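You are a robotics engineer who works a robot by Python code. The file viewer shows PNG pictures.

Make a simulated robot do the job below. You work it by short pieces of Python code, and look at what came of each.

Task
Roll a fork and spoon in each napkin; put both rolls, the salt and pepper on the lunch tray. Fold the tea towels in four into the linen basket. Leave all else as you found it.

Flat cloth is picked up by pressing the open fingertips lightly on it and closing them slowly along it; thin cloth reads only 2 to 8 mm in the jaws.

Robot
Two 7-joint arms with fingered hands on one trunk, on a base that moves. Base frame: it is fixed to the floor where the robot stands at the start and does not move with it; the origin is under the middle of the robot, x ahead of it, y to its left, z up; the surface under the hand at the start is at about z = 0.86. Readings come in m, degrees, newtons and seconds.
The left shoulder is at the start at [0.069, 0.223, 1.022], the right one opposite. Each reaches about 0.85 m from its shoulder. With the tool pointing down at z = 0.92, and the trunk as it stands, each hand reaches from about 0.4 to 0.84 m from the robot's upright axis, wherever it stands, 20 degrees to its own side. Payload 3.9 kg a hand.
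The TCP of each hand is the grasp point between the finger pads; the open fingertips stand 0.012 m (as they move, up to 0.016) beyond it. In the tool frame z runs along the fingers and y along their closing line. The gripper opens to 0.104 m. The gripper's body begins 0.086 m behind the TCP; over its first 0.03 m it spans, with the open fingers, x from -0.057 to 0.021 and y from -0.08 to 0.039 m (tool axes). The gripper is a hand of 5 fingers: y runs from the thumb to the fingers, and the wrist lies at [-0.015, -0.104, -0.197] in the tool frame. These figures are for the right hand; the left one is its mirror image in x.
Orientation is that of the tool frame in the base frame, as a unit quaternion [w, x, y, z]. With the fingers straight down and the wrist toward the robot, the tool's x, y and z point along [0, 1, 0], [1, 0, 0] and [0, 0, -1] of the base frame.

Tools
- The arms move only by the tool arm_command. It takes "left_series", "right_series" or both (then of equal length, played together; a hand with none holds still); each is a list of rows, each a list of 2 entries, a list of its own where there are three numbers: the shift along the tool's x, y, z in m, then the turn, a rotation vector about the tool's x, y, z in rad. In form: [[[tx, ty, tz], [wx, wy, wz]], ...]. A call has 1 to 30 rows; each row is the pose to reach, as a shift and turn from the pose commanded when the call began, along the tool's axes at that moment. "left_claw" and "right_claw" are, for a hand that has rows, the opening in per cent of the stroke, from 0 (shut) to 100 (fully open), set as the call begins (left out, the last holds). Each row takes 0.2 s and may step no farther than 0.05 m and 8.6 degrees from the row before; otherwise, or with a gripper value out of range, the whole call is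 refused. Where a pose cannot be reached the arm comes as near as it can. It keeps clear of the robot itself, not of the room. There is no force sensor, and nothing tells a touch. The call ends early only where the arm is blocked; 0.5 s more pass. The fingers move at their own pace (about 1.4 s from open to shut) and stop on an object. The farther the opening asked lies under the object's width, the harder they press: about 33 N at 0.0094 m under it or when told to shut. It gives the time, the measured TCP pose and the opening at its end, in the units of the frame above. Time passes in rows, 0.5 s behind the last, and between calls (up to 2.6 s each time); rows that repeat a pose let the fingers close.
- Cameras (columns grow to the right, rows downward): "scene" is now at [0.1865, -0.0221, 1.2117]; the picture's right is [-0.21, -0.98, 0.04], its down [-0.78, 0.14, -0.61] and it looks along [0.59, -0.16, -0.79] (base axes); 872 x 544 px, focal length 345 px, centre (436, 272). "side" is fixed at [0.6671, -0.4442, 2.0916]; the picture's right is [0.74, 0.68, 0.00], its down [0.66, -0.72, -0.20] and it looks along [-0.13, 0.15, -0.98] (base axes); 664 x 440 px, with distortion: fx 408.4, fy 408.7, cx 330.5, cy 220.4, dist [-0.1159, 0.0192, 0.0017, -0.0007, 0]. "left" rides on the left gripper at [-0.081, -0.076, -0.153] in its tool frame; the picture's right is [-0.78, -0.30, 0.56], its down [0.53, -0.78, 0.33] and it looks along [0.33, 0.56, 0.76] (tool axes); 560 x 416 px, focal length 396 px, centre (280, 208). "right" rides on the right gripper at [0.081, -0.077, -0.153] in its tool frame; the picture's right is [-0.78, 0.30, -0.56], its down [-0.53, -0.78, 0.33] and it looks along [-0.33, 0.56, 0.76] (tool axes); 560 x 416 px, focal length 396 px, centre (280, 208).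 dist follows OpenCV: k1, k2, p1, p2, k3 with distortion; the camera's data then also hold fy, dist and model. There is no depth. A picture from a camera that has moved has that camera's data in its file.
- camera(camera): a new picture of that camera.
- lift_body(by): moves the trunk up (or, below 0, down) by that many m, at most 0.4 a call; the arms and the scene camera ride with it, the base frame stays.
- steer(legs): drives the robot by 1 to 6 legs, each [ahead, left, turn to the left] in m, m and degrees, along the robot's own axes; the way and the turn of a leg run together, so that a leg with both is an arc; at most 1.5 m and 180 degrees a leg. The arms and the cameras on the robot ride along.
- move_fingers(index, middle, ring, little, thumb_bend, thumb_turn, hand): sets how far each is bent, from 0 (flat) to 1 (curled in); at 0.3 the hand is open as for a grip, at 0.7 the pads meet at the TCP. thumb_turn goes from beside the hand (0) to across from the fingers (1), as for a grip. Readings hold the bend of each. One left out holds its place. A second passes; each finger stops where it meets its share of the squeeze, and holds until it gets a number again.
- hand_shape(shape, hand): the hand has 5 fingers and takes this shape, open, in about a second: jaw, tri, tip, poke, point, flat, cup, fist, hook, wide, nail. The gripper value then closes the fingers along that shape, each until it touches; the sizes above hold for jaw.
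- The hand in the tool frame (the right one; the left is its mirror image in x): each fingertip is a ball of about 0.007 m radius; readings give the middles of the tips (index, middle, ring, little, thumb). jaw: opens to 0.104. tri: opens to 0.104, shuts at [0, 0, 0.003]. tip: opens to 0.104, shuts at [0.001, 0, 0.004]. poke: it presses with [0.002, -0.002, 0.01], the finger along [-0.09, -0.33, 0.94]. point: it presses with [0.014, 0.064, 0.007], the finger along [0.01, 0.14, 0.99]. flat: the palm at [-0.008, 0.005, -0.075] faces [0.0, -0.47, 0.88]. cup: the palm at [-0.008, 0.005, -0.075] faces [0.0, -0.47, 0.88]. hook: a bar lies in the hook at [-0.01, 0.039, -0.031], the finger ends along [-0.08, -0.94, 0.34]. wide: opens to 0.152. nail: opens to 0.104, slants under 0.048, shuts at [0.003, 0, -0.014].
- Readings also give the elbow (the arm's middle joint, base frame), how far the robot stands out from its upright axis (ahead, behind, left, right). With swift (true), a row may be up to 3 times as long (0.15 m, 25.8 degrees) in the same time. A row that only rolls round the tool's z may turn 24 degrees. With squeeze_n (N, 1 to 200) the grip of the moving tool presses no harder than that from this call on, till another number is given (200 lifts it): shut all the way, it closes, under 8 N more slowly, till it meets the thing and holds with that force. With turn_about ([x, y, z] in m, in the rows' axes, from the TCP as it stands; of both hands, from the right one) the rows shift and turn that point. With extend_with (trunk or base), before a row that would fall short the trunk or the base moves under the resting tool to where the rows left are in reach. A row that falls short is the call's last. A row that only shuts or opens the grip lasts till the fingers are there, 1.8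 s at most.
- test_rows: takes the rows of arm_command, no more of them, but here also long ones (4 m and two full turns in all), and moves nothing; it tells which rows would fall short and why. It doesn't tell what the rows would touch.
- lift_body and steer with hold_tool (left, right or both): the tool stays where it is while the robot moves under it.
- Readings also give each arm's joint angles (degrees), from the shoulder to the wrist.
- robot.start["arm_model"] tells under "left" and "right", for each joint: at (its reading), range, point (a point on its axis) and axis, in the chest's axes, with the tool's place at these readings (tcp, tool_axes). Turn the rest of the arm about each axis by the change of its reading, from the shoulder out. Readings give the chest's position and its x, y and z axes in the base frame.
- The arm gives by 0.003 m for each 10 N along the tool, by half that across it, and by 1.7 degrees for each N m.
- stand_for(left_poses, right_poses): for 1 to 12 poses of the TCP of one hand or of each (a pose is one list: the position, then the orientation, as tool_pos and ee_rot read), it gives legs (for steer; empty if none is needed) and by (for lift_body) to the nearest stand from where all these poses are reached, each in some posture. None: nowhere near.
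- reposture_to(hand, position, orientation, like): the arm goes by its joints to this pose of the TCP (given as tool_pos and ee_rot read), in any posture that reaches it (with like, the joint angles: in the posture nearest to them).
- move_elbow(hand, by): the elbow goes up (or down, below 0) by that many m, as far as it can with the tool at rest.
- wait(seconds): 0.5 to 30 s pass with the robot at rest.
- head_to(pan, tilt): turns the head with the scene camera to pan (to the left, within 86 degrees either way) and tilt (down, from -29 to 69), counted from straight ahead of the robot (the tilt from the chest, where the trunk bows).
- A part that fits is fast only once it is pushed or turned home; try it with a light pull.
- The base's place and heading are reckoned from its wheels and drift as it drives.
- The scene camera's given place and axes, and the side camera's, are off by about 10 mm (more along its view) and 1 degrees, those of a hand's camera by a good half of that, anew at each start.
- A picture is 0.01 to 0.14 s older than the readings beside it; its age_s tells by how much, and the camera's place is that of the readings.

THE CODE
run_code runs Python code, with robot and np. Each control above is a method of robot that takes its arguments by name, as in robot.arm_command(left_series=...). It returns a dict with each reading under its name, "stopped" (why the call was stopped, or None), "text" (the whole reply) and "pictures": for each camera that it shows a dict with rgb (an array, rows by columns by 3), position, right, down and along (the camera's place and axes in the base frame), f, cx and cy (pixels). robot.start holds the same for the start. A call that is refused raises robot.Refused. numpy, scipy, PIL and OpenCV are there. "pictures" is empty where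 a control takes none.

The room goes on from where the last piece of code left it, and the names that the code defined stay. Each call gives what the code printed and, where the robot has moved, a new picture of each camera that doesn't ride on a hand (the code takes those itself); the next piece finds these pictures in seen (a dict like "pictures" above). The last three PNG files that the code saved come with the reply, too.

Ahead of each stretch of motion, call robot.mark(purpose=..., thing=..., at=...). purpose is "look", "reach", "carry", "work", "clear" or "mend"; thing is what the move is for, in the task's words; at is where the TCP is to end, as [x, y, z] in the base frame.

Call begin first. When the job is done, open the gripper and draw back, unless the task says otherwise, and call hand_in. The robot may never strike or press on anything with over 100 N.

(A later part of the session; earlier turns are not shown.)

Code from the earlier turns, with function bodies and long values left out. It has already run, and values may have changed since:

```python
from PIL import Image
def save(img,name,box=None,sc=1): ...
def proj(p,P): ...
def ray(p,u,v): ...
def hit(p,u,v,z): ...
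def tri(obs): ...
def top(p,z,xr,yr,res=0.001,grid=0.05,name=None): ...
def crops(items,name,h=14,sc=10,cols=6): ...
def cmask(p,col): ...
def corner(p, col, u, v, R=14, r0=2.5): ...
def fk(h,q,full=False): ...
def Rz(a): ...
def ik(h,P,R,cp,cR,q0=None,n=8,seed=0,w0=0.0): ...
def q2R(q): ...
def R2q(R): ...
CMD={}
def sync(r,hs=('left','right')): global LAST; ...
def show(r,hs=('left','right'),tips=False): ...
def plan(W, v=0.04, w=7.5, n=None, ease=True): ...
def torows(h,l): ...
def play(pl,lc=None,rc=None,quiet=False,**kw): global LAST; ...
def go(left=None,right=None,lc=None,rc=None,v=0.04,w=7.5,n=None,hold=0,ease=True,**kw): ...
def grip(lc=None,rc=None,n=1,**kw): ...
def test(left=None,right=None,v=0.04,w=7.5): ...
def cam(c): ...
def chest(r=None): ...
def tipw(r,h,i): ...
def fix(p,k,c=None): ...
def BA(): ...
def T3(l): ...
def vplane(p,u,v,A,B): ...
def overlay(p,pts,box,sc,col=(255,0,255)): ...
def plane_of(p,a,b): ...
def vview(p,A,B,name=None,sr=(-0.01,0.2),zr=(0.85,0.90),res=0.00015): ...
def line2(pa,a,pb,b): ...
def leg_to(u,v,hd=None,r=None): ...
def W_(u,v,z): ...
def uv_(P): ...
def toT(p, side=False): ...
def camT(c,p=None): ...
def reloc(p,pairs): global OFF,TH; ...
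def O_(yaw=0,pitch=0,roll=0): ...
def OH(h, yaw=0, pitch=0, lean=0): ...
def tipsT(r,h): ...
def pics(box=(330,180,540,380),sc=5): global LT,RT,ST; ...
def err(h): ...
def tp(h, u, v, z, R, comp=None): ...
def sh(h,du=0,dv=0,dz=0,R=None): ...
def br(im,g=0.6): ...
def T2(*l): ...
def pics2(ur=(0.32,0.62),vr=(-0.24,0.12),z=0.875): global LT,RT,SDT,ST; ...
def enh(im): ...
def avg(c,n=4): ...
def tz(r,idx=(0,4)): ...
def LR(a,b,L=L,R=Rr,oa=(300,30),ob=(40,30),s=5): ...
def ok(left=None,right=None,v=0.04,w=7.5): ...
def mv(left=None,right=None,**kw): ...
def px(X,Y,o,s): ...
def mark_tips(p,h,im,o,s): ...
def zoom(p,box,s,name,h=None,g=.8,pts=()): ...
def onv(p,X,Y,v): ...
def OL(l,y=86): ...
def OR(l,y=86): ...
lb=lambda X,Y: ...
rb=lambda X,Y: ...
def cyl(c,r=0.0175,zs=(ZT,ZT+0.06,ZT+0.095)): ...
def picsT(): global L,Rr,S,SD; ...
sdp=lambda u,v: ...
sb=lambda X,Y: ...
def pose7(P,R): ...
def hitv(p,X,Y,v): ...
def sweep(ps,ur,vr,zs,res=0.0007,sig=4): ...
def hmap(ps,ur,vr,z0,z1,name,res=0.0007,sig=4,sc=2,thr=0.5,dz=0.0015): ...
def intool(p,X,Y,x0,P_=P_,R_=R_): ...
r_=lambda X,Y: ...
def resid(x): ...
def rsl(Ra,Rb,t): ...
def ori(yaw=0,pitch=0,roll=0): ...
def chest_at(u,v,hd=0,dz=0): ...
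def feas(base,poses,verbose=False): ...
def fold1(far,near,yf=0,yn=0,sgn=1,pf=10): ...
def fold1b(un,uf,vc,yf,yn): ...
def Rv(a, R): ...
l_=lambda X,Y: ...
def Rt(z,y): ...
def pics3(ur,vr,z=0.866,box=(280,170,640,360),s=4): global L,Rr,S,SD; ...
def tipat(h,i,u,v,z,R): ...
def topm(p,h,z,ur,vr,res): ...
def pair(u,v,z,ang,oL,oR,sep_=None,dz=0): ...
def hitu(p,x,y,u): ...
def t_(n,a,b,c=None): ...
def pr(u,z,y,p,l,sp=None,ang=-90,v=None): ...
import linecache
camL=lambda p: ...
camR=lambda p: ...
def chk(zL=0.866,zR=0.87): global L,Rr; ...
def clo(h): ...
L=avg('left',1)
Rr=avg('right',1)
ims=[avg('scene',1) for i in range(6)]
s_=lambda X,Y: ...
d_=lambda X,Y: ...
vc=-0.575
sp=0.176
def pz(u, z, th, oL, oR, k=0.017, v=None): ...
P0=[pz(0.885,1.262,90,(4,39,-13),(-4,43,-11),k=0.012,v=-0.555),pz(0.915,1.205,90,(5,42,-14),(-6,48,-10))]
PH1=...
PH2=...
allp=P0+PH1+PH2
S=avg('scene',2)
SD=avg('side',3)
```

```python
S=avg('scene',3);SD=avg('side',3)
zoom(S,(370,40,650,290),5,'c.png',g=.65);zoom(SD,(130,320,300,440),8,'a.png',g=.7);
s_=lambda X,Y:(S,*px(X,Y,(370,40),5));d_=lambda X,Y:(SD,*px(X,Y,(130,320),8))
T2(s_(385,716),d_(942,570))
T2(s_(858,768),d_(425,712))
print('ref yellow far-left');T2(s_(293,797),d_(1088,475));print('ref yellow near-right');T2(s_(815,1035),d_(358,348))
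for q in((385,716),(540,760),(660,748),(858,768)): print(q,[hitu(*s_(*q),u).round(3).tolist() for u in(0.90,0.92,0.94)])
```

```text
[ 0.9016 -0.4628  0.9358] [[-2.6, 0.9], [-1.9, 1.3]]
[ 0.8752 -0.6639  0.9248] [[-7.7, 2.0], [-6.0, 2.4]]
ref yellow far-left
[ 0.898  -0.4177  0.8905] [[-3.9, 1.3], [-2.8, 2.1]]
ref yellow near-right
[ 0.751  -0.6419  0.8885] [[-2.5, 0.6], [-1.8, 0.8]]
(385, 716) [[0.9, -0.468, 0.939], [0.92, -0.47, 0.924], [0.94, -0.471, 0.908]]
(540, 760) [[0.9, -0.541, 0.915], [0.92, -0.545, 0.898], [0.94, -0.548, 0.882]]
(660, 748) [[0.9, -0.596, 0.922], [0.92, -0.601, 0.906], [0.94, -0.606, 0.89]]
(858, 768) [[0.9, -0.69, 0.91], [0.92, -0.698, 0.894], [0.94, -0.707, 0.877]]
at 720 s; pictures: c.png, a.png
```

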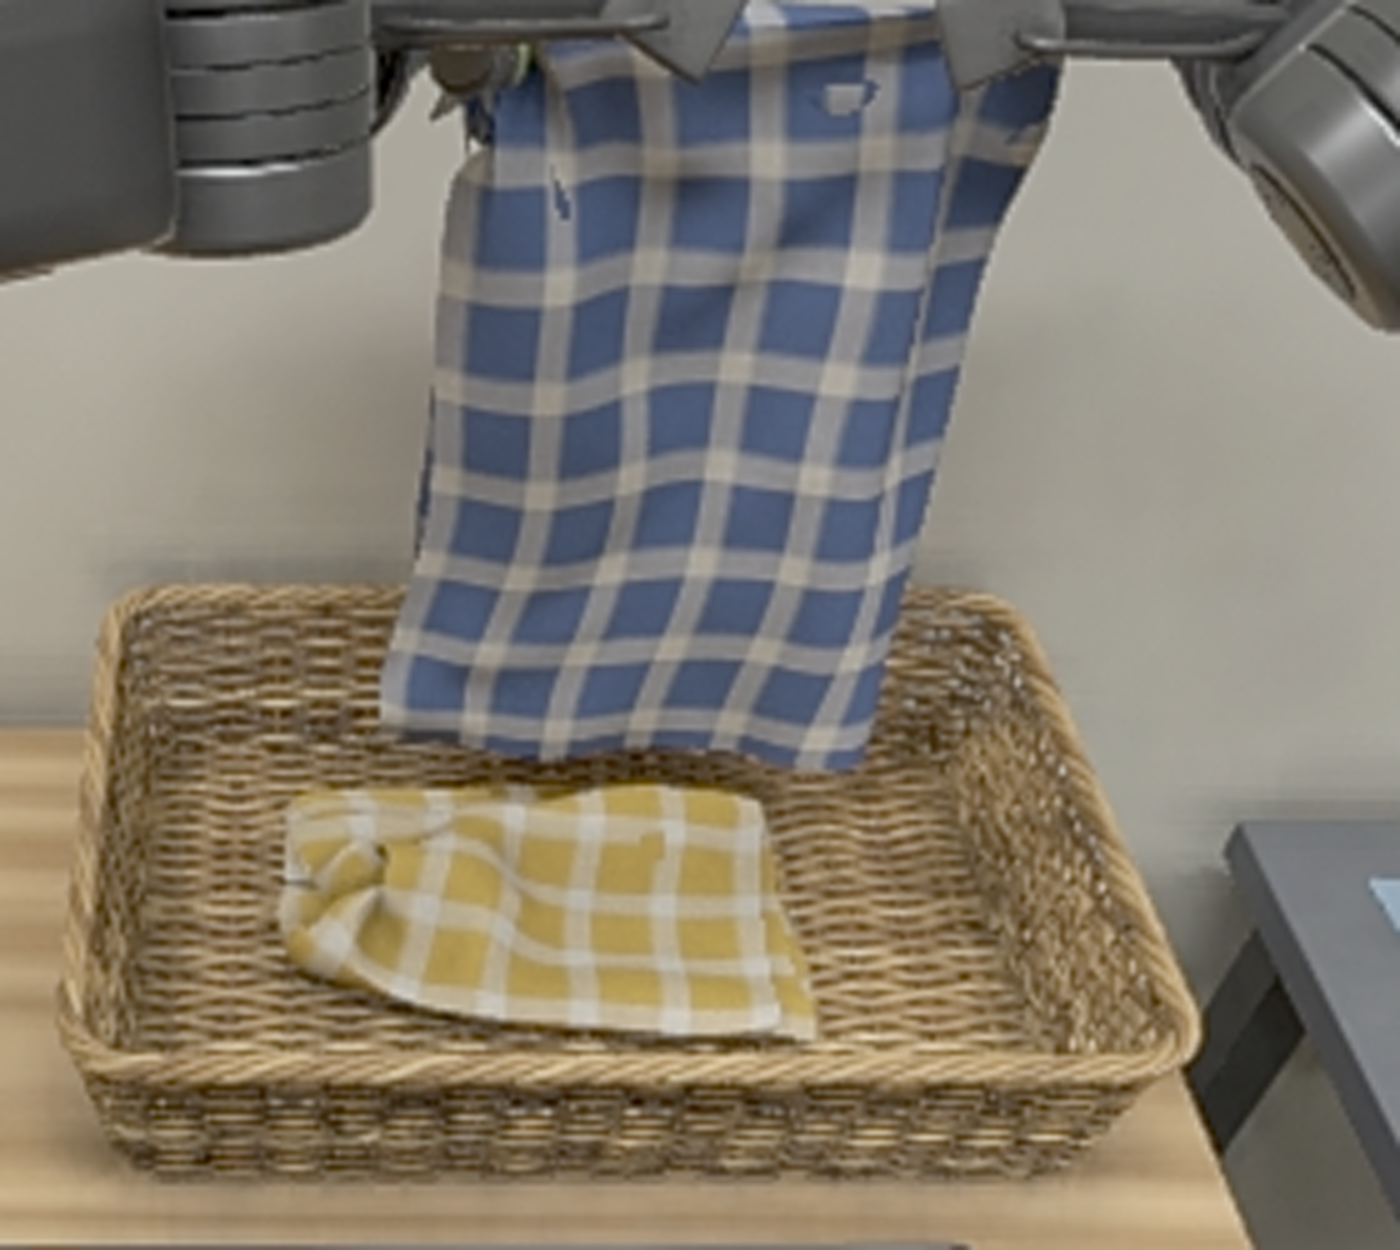

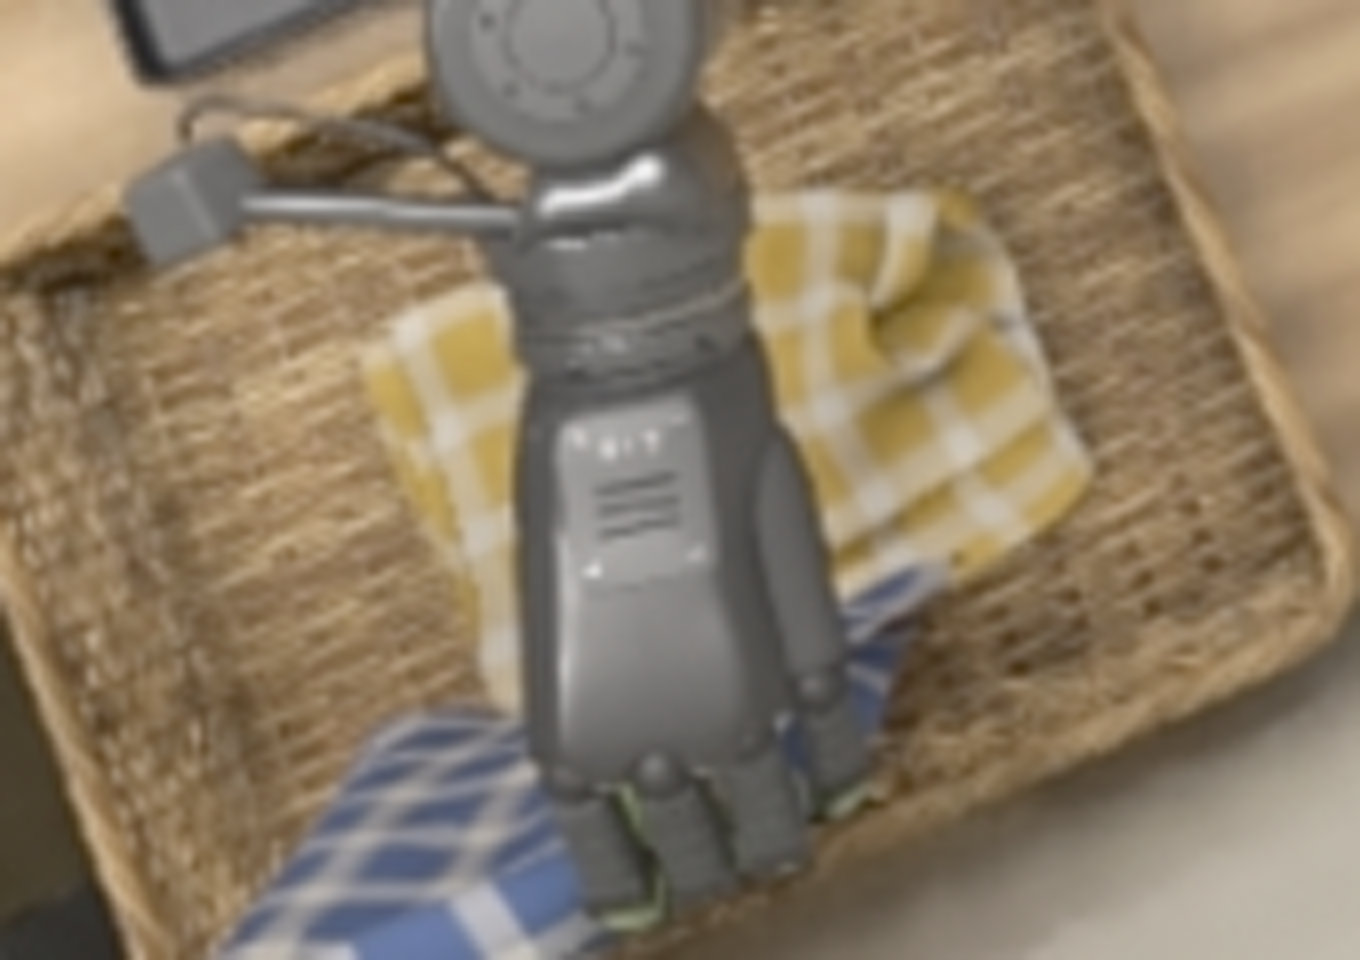

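```python
PH1=[pz(0.932,1.183,90,(5,44,-14),(-6,50,-10),0.013),pz(0.922,1.170,90,(5,44,-14),(-6,50,-10),0.011),pz(0.895,1.162,92,(5,42,-14),(-6,48,-10),0.011),pz(0.858,1.144,96,(5,39,-14),(-6,45,-10),0.011),pz(0.81,1.111,100,(5,34,-14),(-6,39,-10),0.011),pz(0.762,1.065,105,(5,27,-13),(-5,31,-10),0.011),pz(0.725,1.010,108,(5,21,-13),(-4,23,-9),0.011)]
robot.mark(purpose='work',thing='blue tea towel, second fold in the linen basket',at=PH1[-1][1][0].tolist())
r=mv([a for a,b in PH1],[b for a,b in PH1],v=[0.010,0.010,0.014,0.018,0.018,0.018,0.018],w=6)
def pics4():
    global L,Rr,SD,S
    L=avg('left',2);Rr=avg('right',2);SD=avg('side',4);S=avg('scene',2)
    save(br(np.hstack([L['rgb'],Rr['rgb']]),.7),'b.png',sc=1.6);zoom(SD,(120,300,290,440),8,'a.png',g=.7);zoom(S,(370,110,640,290),5,'c.png',g=.65);
pics4()
```

```text
t 724.5 stopped None
  left pos [0.471, -0.7312, 1.0032] err mm [-2.8 -0.6 -1.6] rot err 0.2 w 0.0017 bend [0.62, 0.71, 0.7, 0.7, 0.72, 1.0] q [86.3, 17.4, -104.8, 99.3, 20.3, -62.2, 106.1] elb [0.418, -0.3153, 1.2207]
  right pos [0.3997, -0.8926, 1.0133] err mm [-1.6 -2.  -1.9] rot err 0.3 w 0.0001 bend [0.67, 0.7, 0.72, 0.72, 0.7, 1.0] q [44.4, 55.6, -51.6, 115.2, 20.6, -57.5, 65.6] elb [-0.0522, -0.971, 1.1151]
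at 725 s; pictures: scene, side, b.png, a.png, c.png
```

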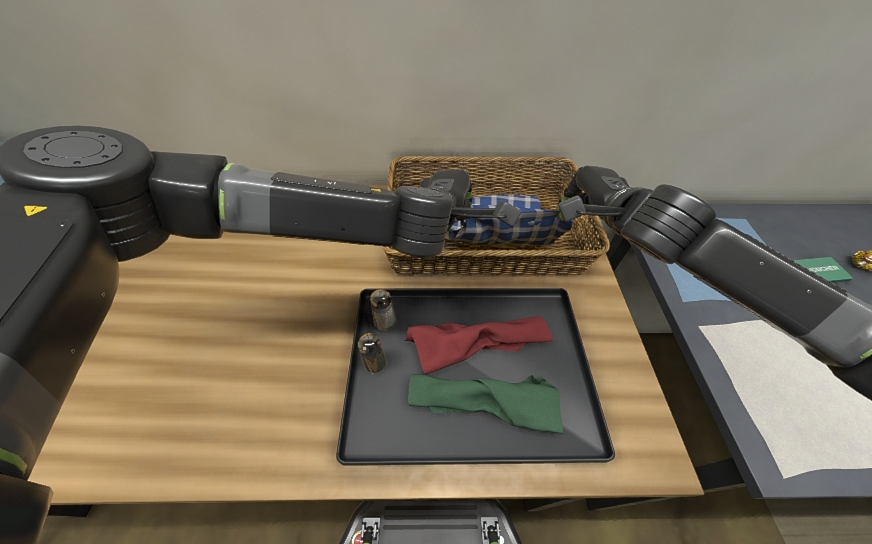

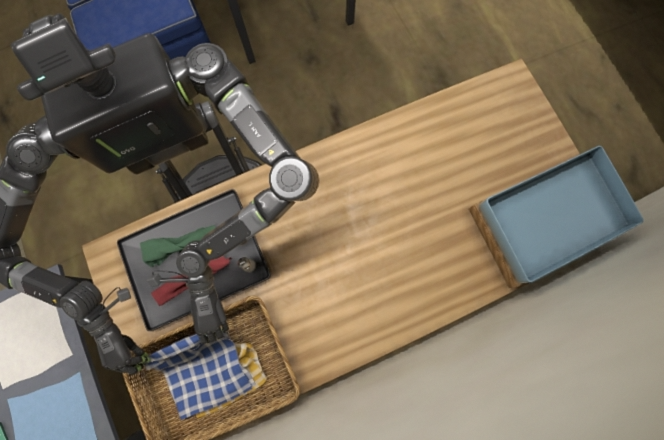

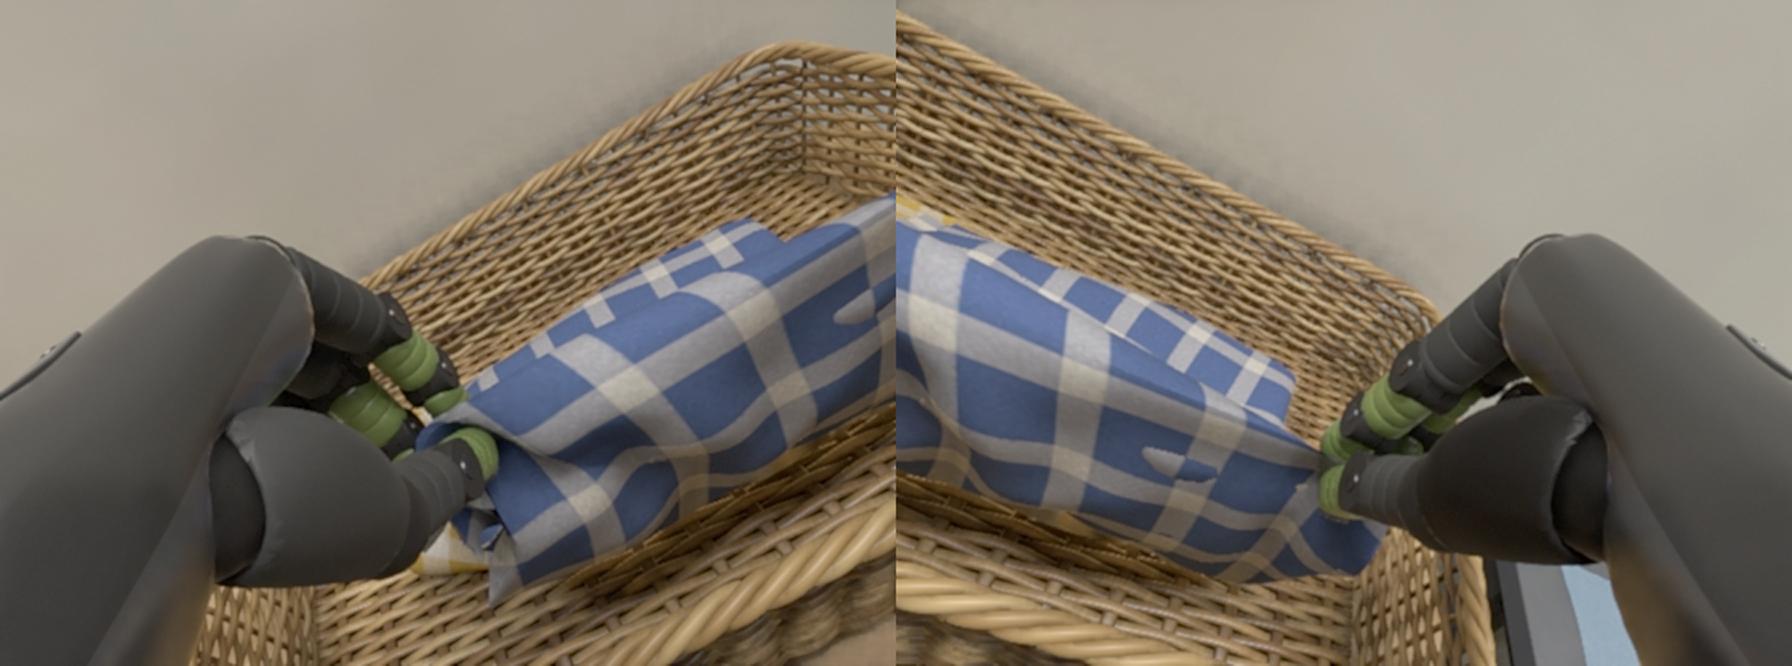

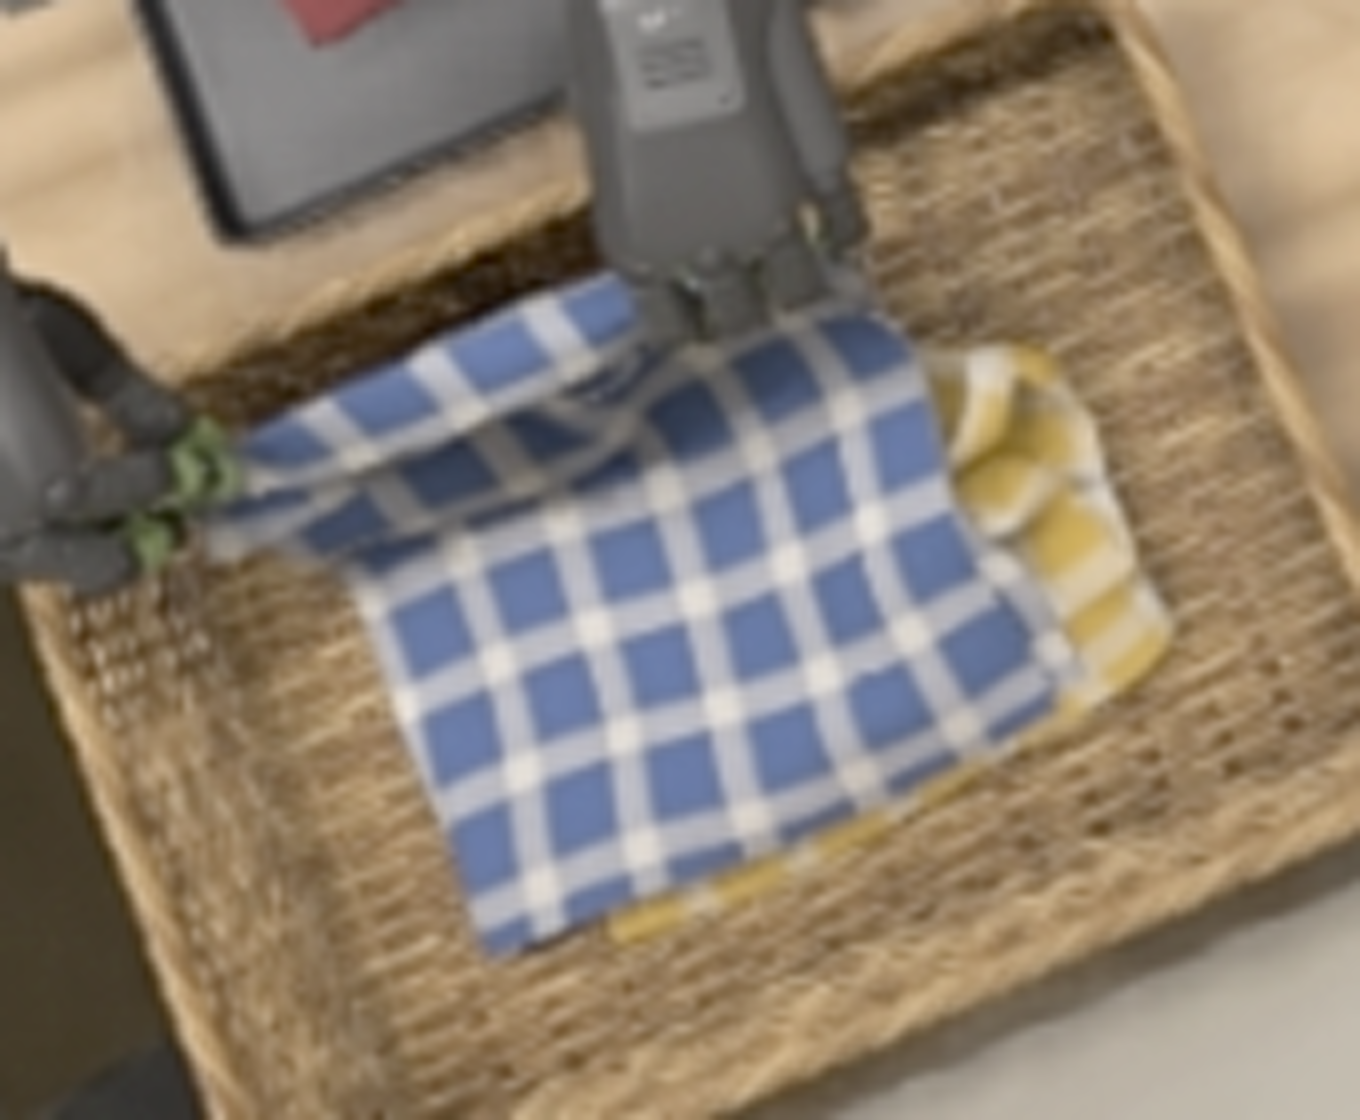

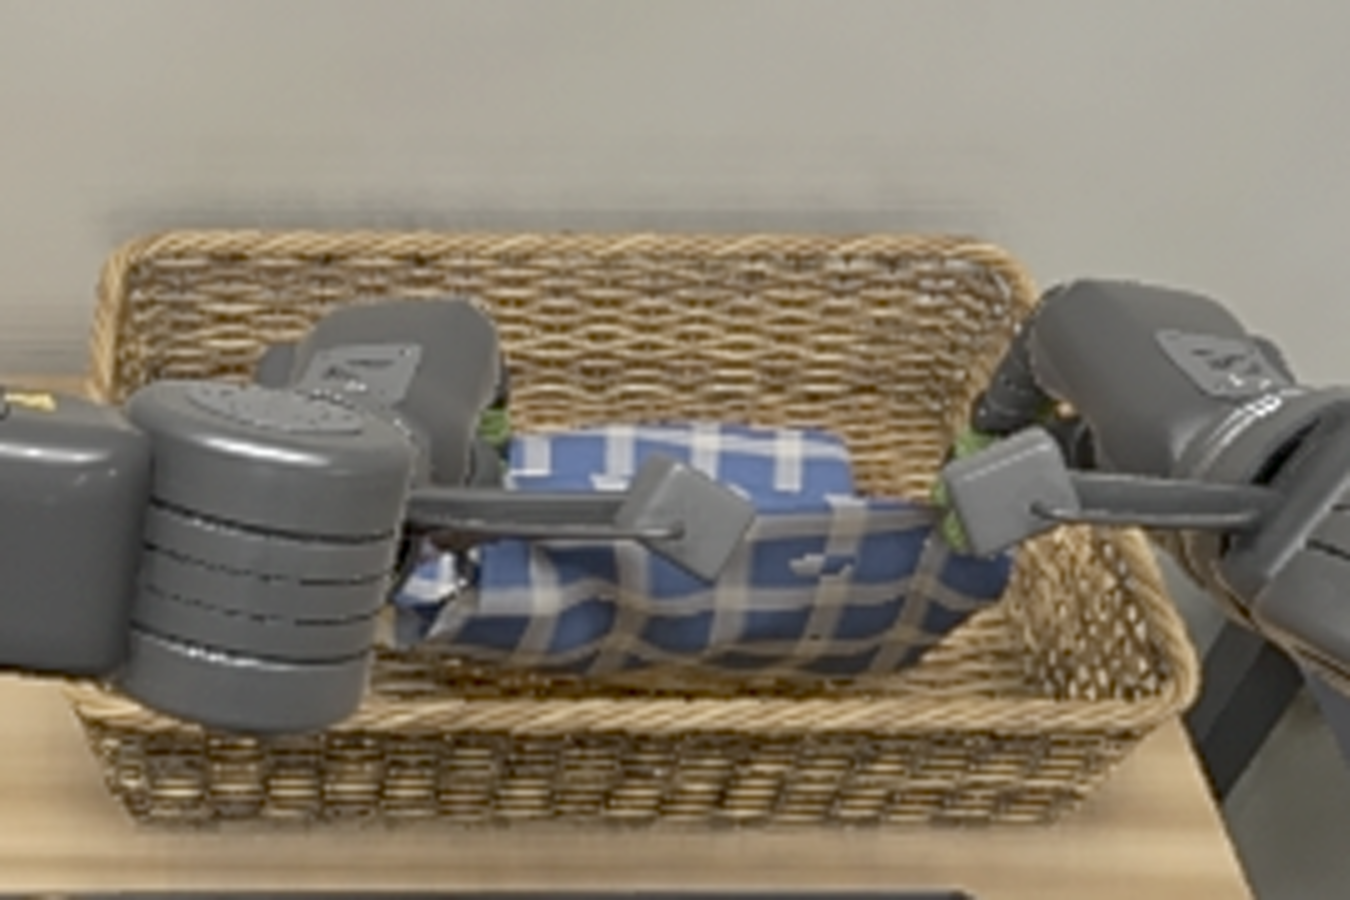

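```python
d_=lambda X,Y:(SD,*px(X,Y,(120,300),8))
fr=T2((L,752/1.6,218/1.6),(Rr,(1297-896)/1.6,372/1.6))
T2((L,713/1.6,240/1.6),(Rr,(1255-896)/1.6,361/1.6))
T2((L,650/1.6,268/1.6),(Rr,(1200-896)/1.6,330/1.6))
T2((L,590/1.6,303/1.6),(Rr,(1135-896)/1.6,298/1.6))
print([hit(*d_(*q),z).round(3).tolist() for q,z in(((490,955),0.878),((650,890),0.885),((870,805),0.89),((1085,675),0.895),((1168,635),0.875),((620,940),0.875))])
a=top(SD,0.885,(0.66,1.0),(-0.78,-0.36),res=0.0005,grid=0.02);Image.fromarray(br(a,.8)).save('a.png')
```

```text
[ 0.9036 -0.6867  0.8937] [[-0.4, -0.7], [-0.3, 0.7]]
[ 0.8963 -0.6578  0.8963] [[1.0, 1.4], [0.6, -1.6]]
[ 0.905  -0.6201  0.8938] [[1.4, 1.9], [0.9, -2.2]]
[ 0.904  -0.5778  0.8947] [[0.9, 1.3], [0.7, -1.5]]
[[0.904, -0.682, 0.878], [0.905, -0.616, 0.885], [0.908, -0.529, 0.89], [0.896, -0.44, 0.895], [0.897, -0.411, 0.875], [0.918, -0.637, 0.875]]
at 725 s; pictures: a.png
```

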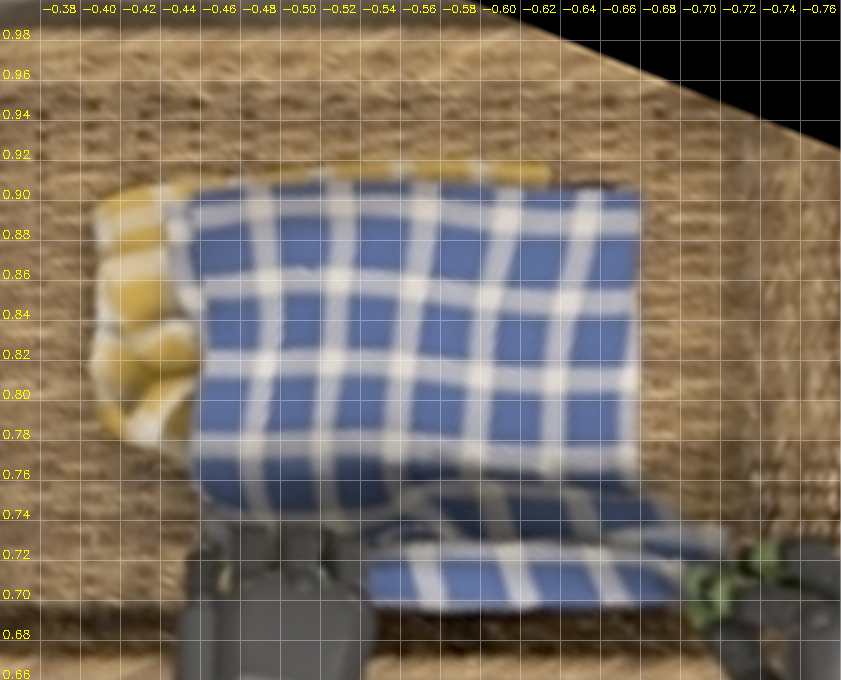

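```python
vc=-0.572
def pz2(u,z,th,oL,oR,k=0.011,lift=0.0):
    a,b=pz(u,z,th,oL,oR,k);return (a[0]+[0,0,lift/2],a[1]),(b[0]-[0,0,lift/2],b[1])
PH2=[pz2(0.727,0.996,100,(5,18,-13),(-3,19,-9)),pz2(0.758,0.982,70,(4,17,-13),(-2,17,-8),lift=.004),pz2(0.805,0.968,40,(3,21,-13),(-1,21,-8),lift=.006),pz2(0.848,0.956,22,(3,27,-13),(-1,27,-8),lift=.006),pz2(0.872,0.946,15,(3,30,-13),(-1,30,-8),lift=.006)]
robot.mark(purpose='work',thing='blue tea towel, second fold in the linen basket',at=PH2[-1][1][0].tolist())
r=mv([a for a,b in PH2],[b for a,b in PH2],v=[0.012,0.016,0.016,0.014,0.010],w=6)
pics4()
```

```text
t 727.9 stopped None
  left pos [0.6007, -0.7857, 0.9459] err mm [-2.9 -2.6 -1.7] rot err 0.5 w 0.0017 bend [0.62, 0.72, 0.7, 0.7, 0.72, 1.0] q [76.6, 6.1, -104.6, 60.1, 5.7, -39.5, 107.9] elb [0.391, -0.3736, 1.1665]
  right pos [0.543, -0.9499, 0.945] err mm [-1.  -1.2  0.6] rot err 0.2 w 0.0001 bend [0.67, 0.7, 0.72, 0.72, 0.7, 1.0] q [50.0, 34.5, -53.8, 72.3, 14.6, -30.0, 53.7] elb [0.0508, -0.9121, 1.0811]
at 728 s; pictures: scene, side, b.png, a.png, c.png
```

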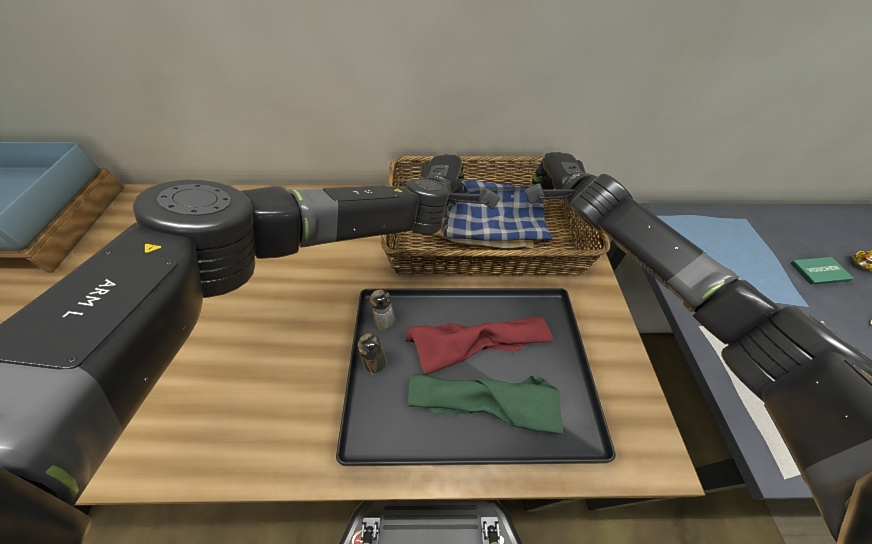

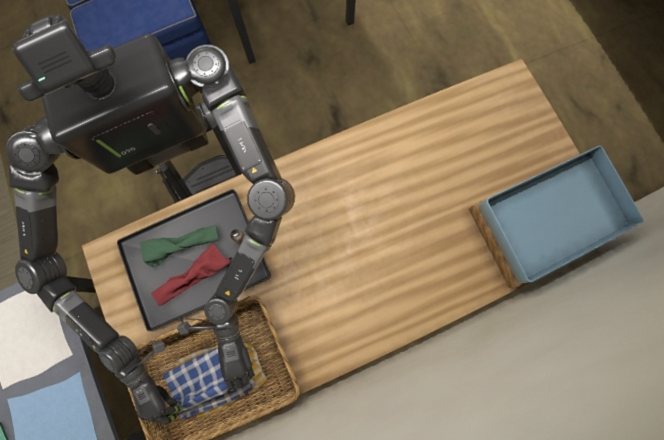

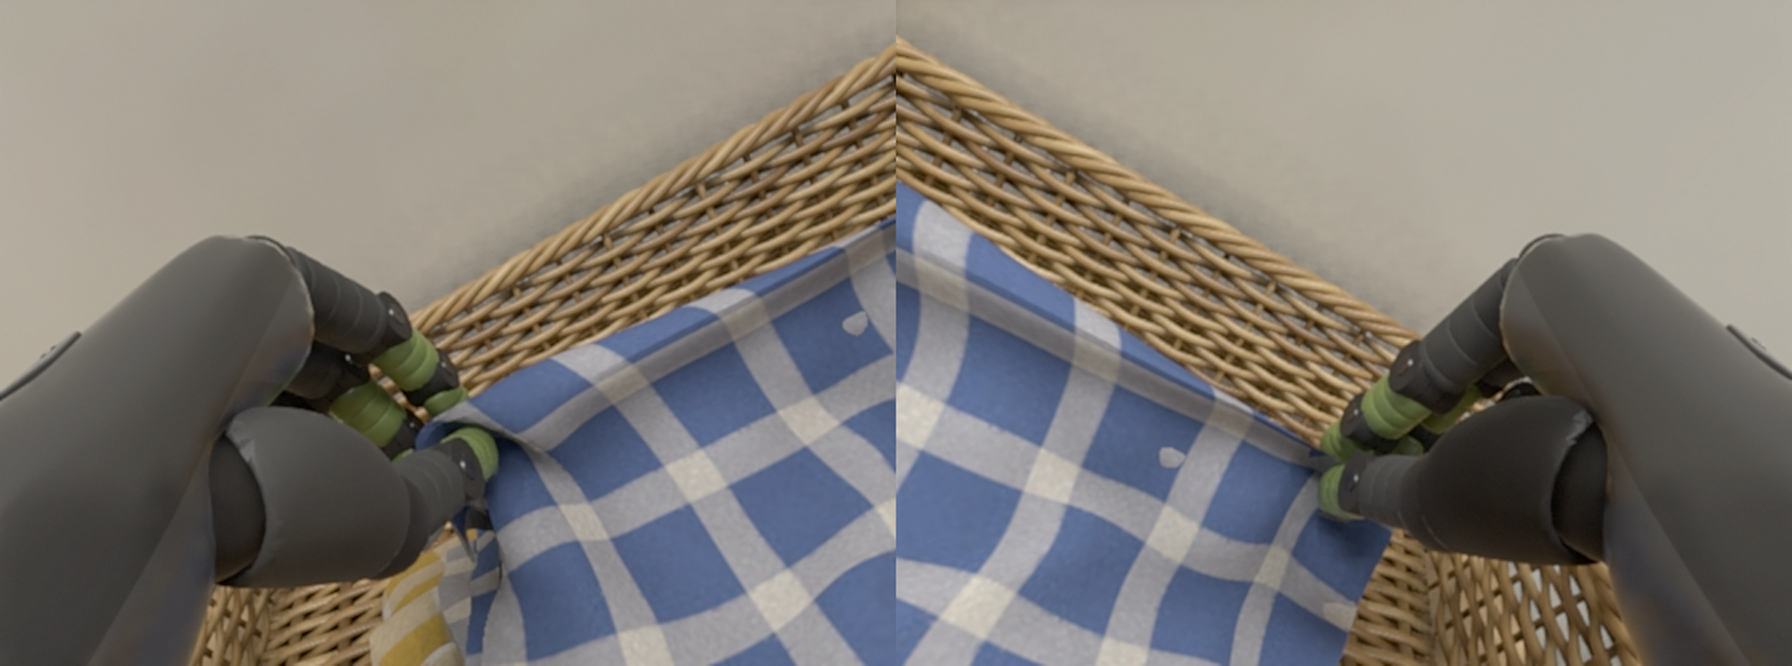

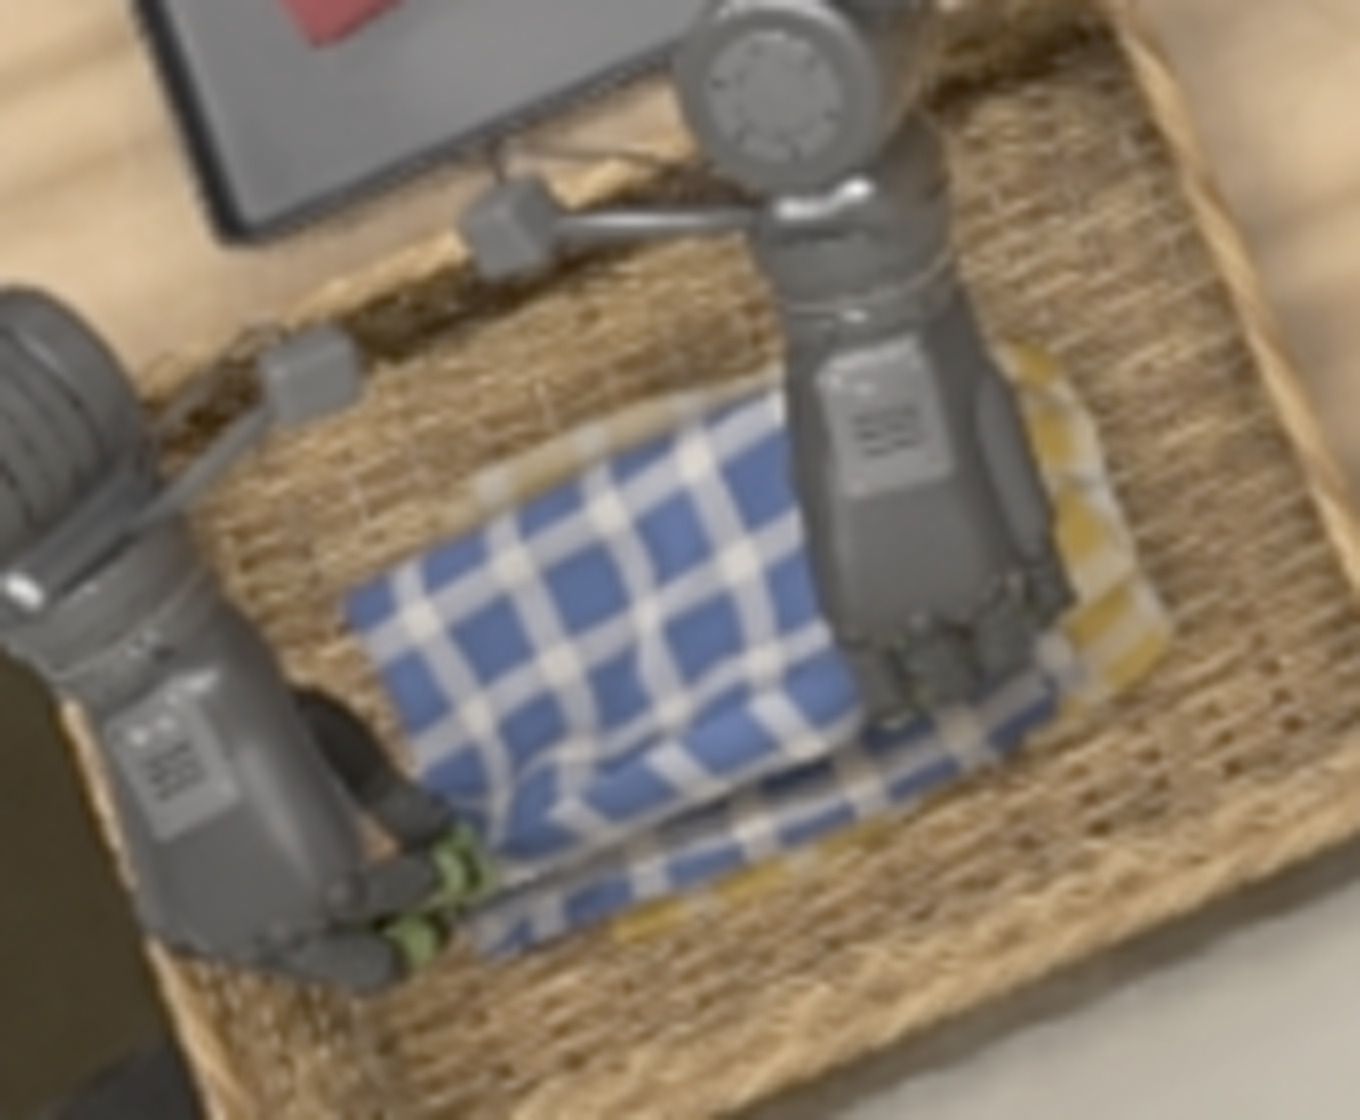

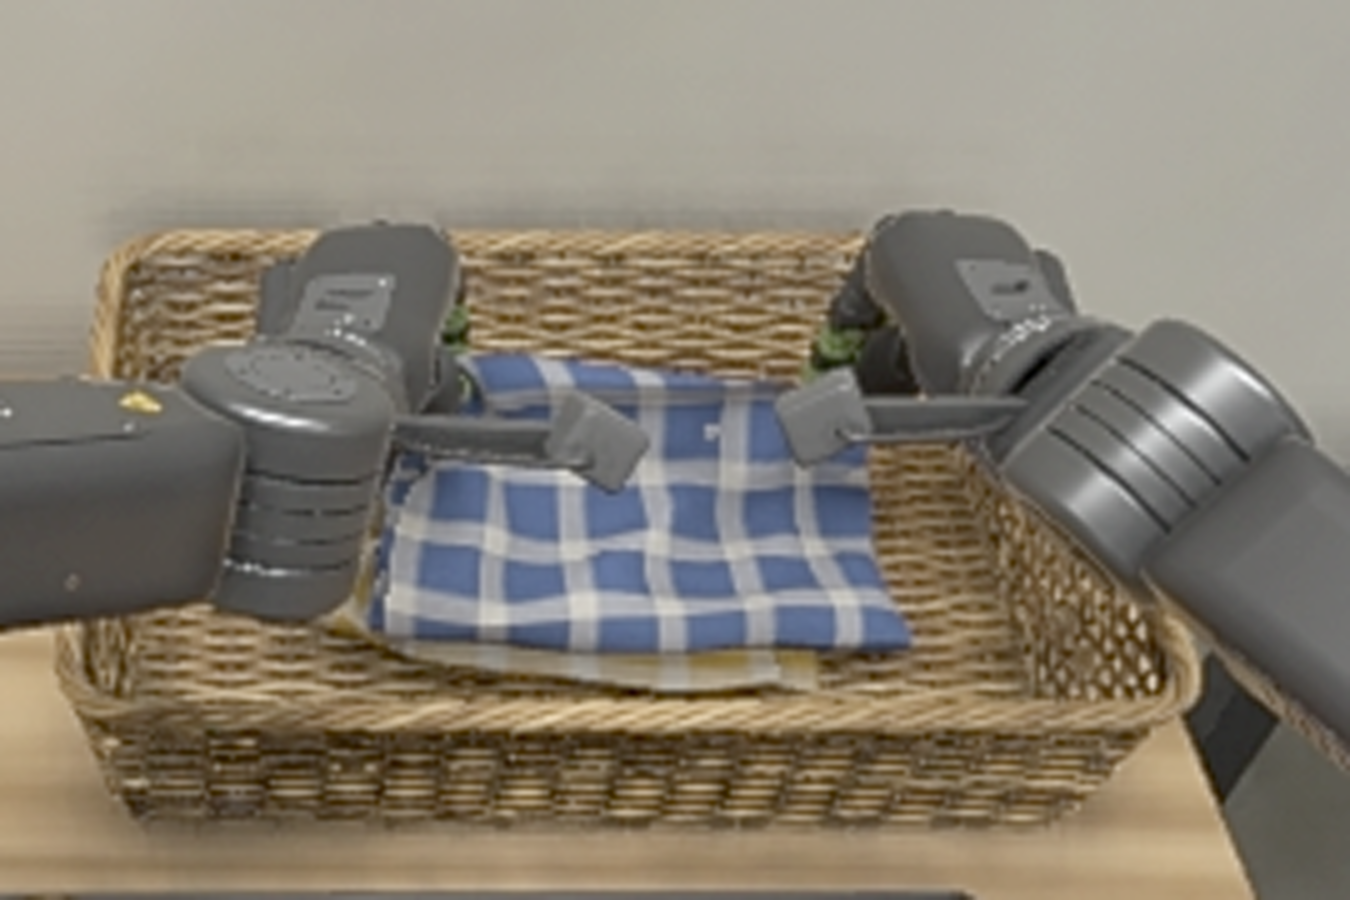

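```python
PH3=[pz2(0.885,0.938,12,(3,34,-13),(-1,34,-8),k=0.008,lift=.006),pz2(0.885,0.928,8,(3,34,-13),(-1,34,-8),k=0.008,lift=.007),pz2(0.878,0.919,4,(3,32,-13),(-1,32,-8),k=0.008,lift=.008),pz2(0.871,0.914,0,(3,30,-13),(-1,30,-8),k=0.008,lift=.008)]
for a,b in PH3: print(uv_(a[0]).round(3),uv_(b[0]).round(3),uv_(b[0]+b[1]@np.array([-0.015,-0.104,-0.197])).round(3))
robot.mark(purpose='work',thing='blue tea towel, second fold in the linen basket',at=PH3[-1][1][0].tolist())
r=mv([a for a,b in PH3],[b for a,b in PH3],v=0.007,w=4)
pics4()
```

```text
[ 0.881 -0.484  0.94 ] [ 0.889 -0.66   0.936] [ 0.694 -0.699  1.038]
[ 0.881 -0.484  0.931] [ 0.889 -0.66   0.925] [ 0.694 -0.699  1.027]
[ 0.874 -0.484  0.923] [ 0.882 -0.66   0.915] [ 0.691 -0.699  1.024]
[ 0.867 -0.484  0.918] [ 0.875 -0.66   0.91 ] [ 0.688 -0.699  1.025]
t 730.0 stopped None
  left pos [0.603, -0.7836, 0.916] err mm [-0.9 -0.4 -2. ] rot err 0.4 w 0.0017 bend [0.62, 0.72, 0.7, 0.7, 0.72, 1.0] q [73.1, 4.2, -104.9, 55.1, 1.4, -37.4, 111.0] elb [0.379, -0.3812, 1.1497]
  right pos [0.5411, -0.9491, 0.9093] err mm [-0.7 -1.2 -0.7] rot err 0.1 w 0.0001 bend [0.67, 0.7, 0.72, 0.72, 0.7, 1.0] q [46.2, 31.9, -51.5, 68.3, 9.3, -25.9, 55.1] elb [0.0491, -0.9015, 1.0579]
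at 730 s; pictures: scene, side, b.png, a.png, c.png
```

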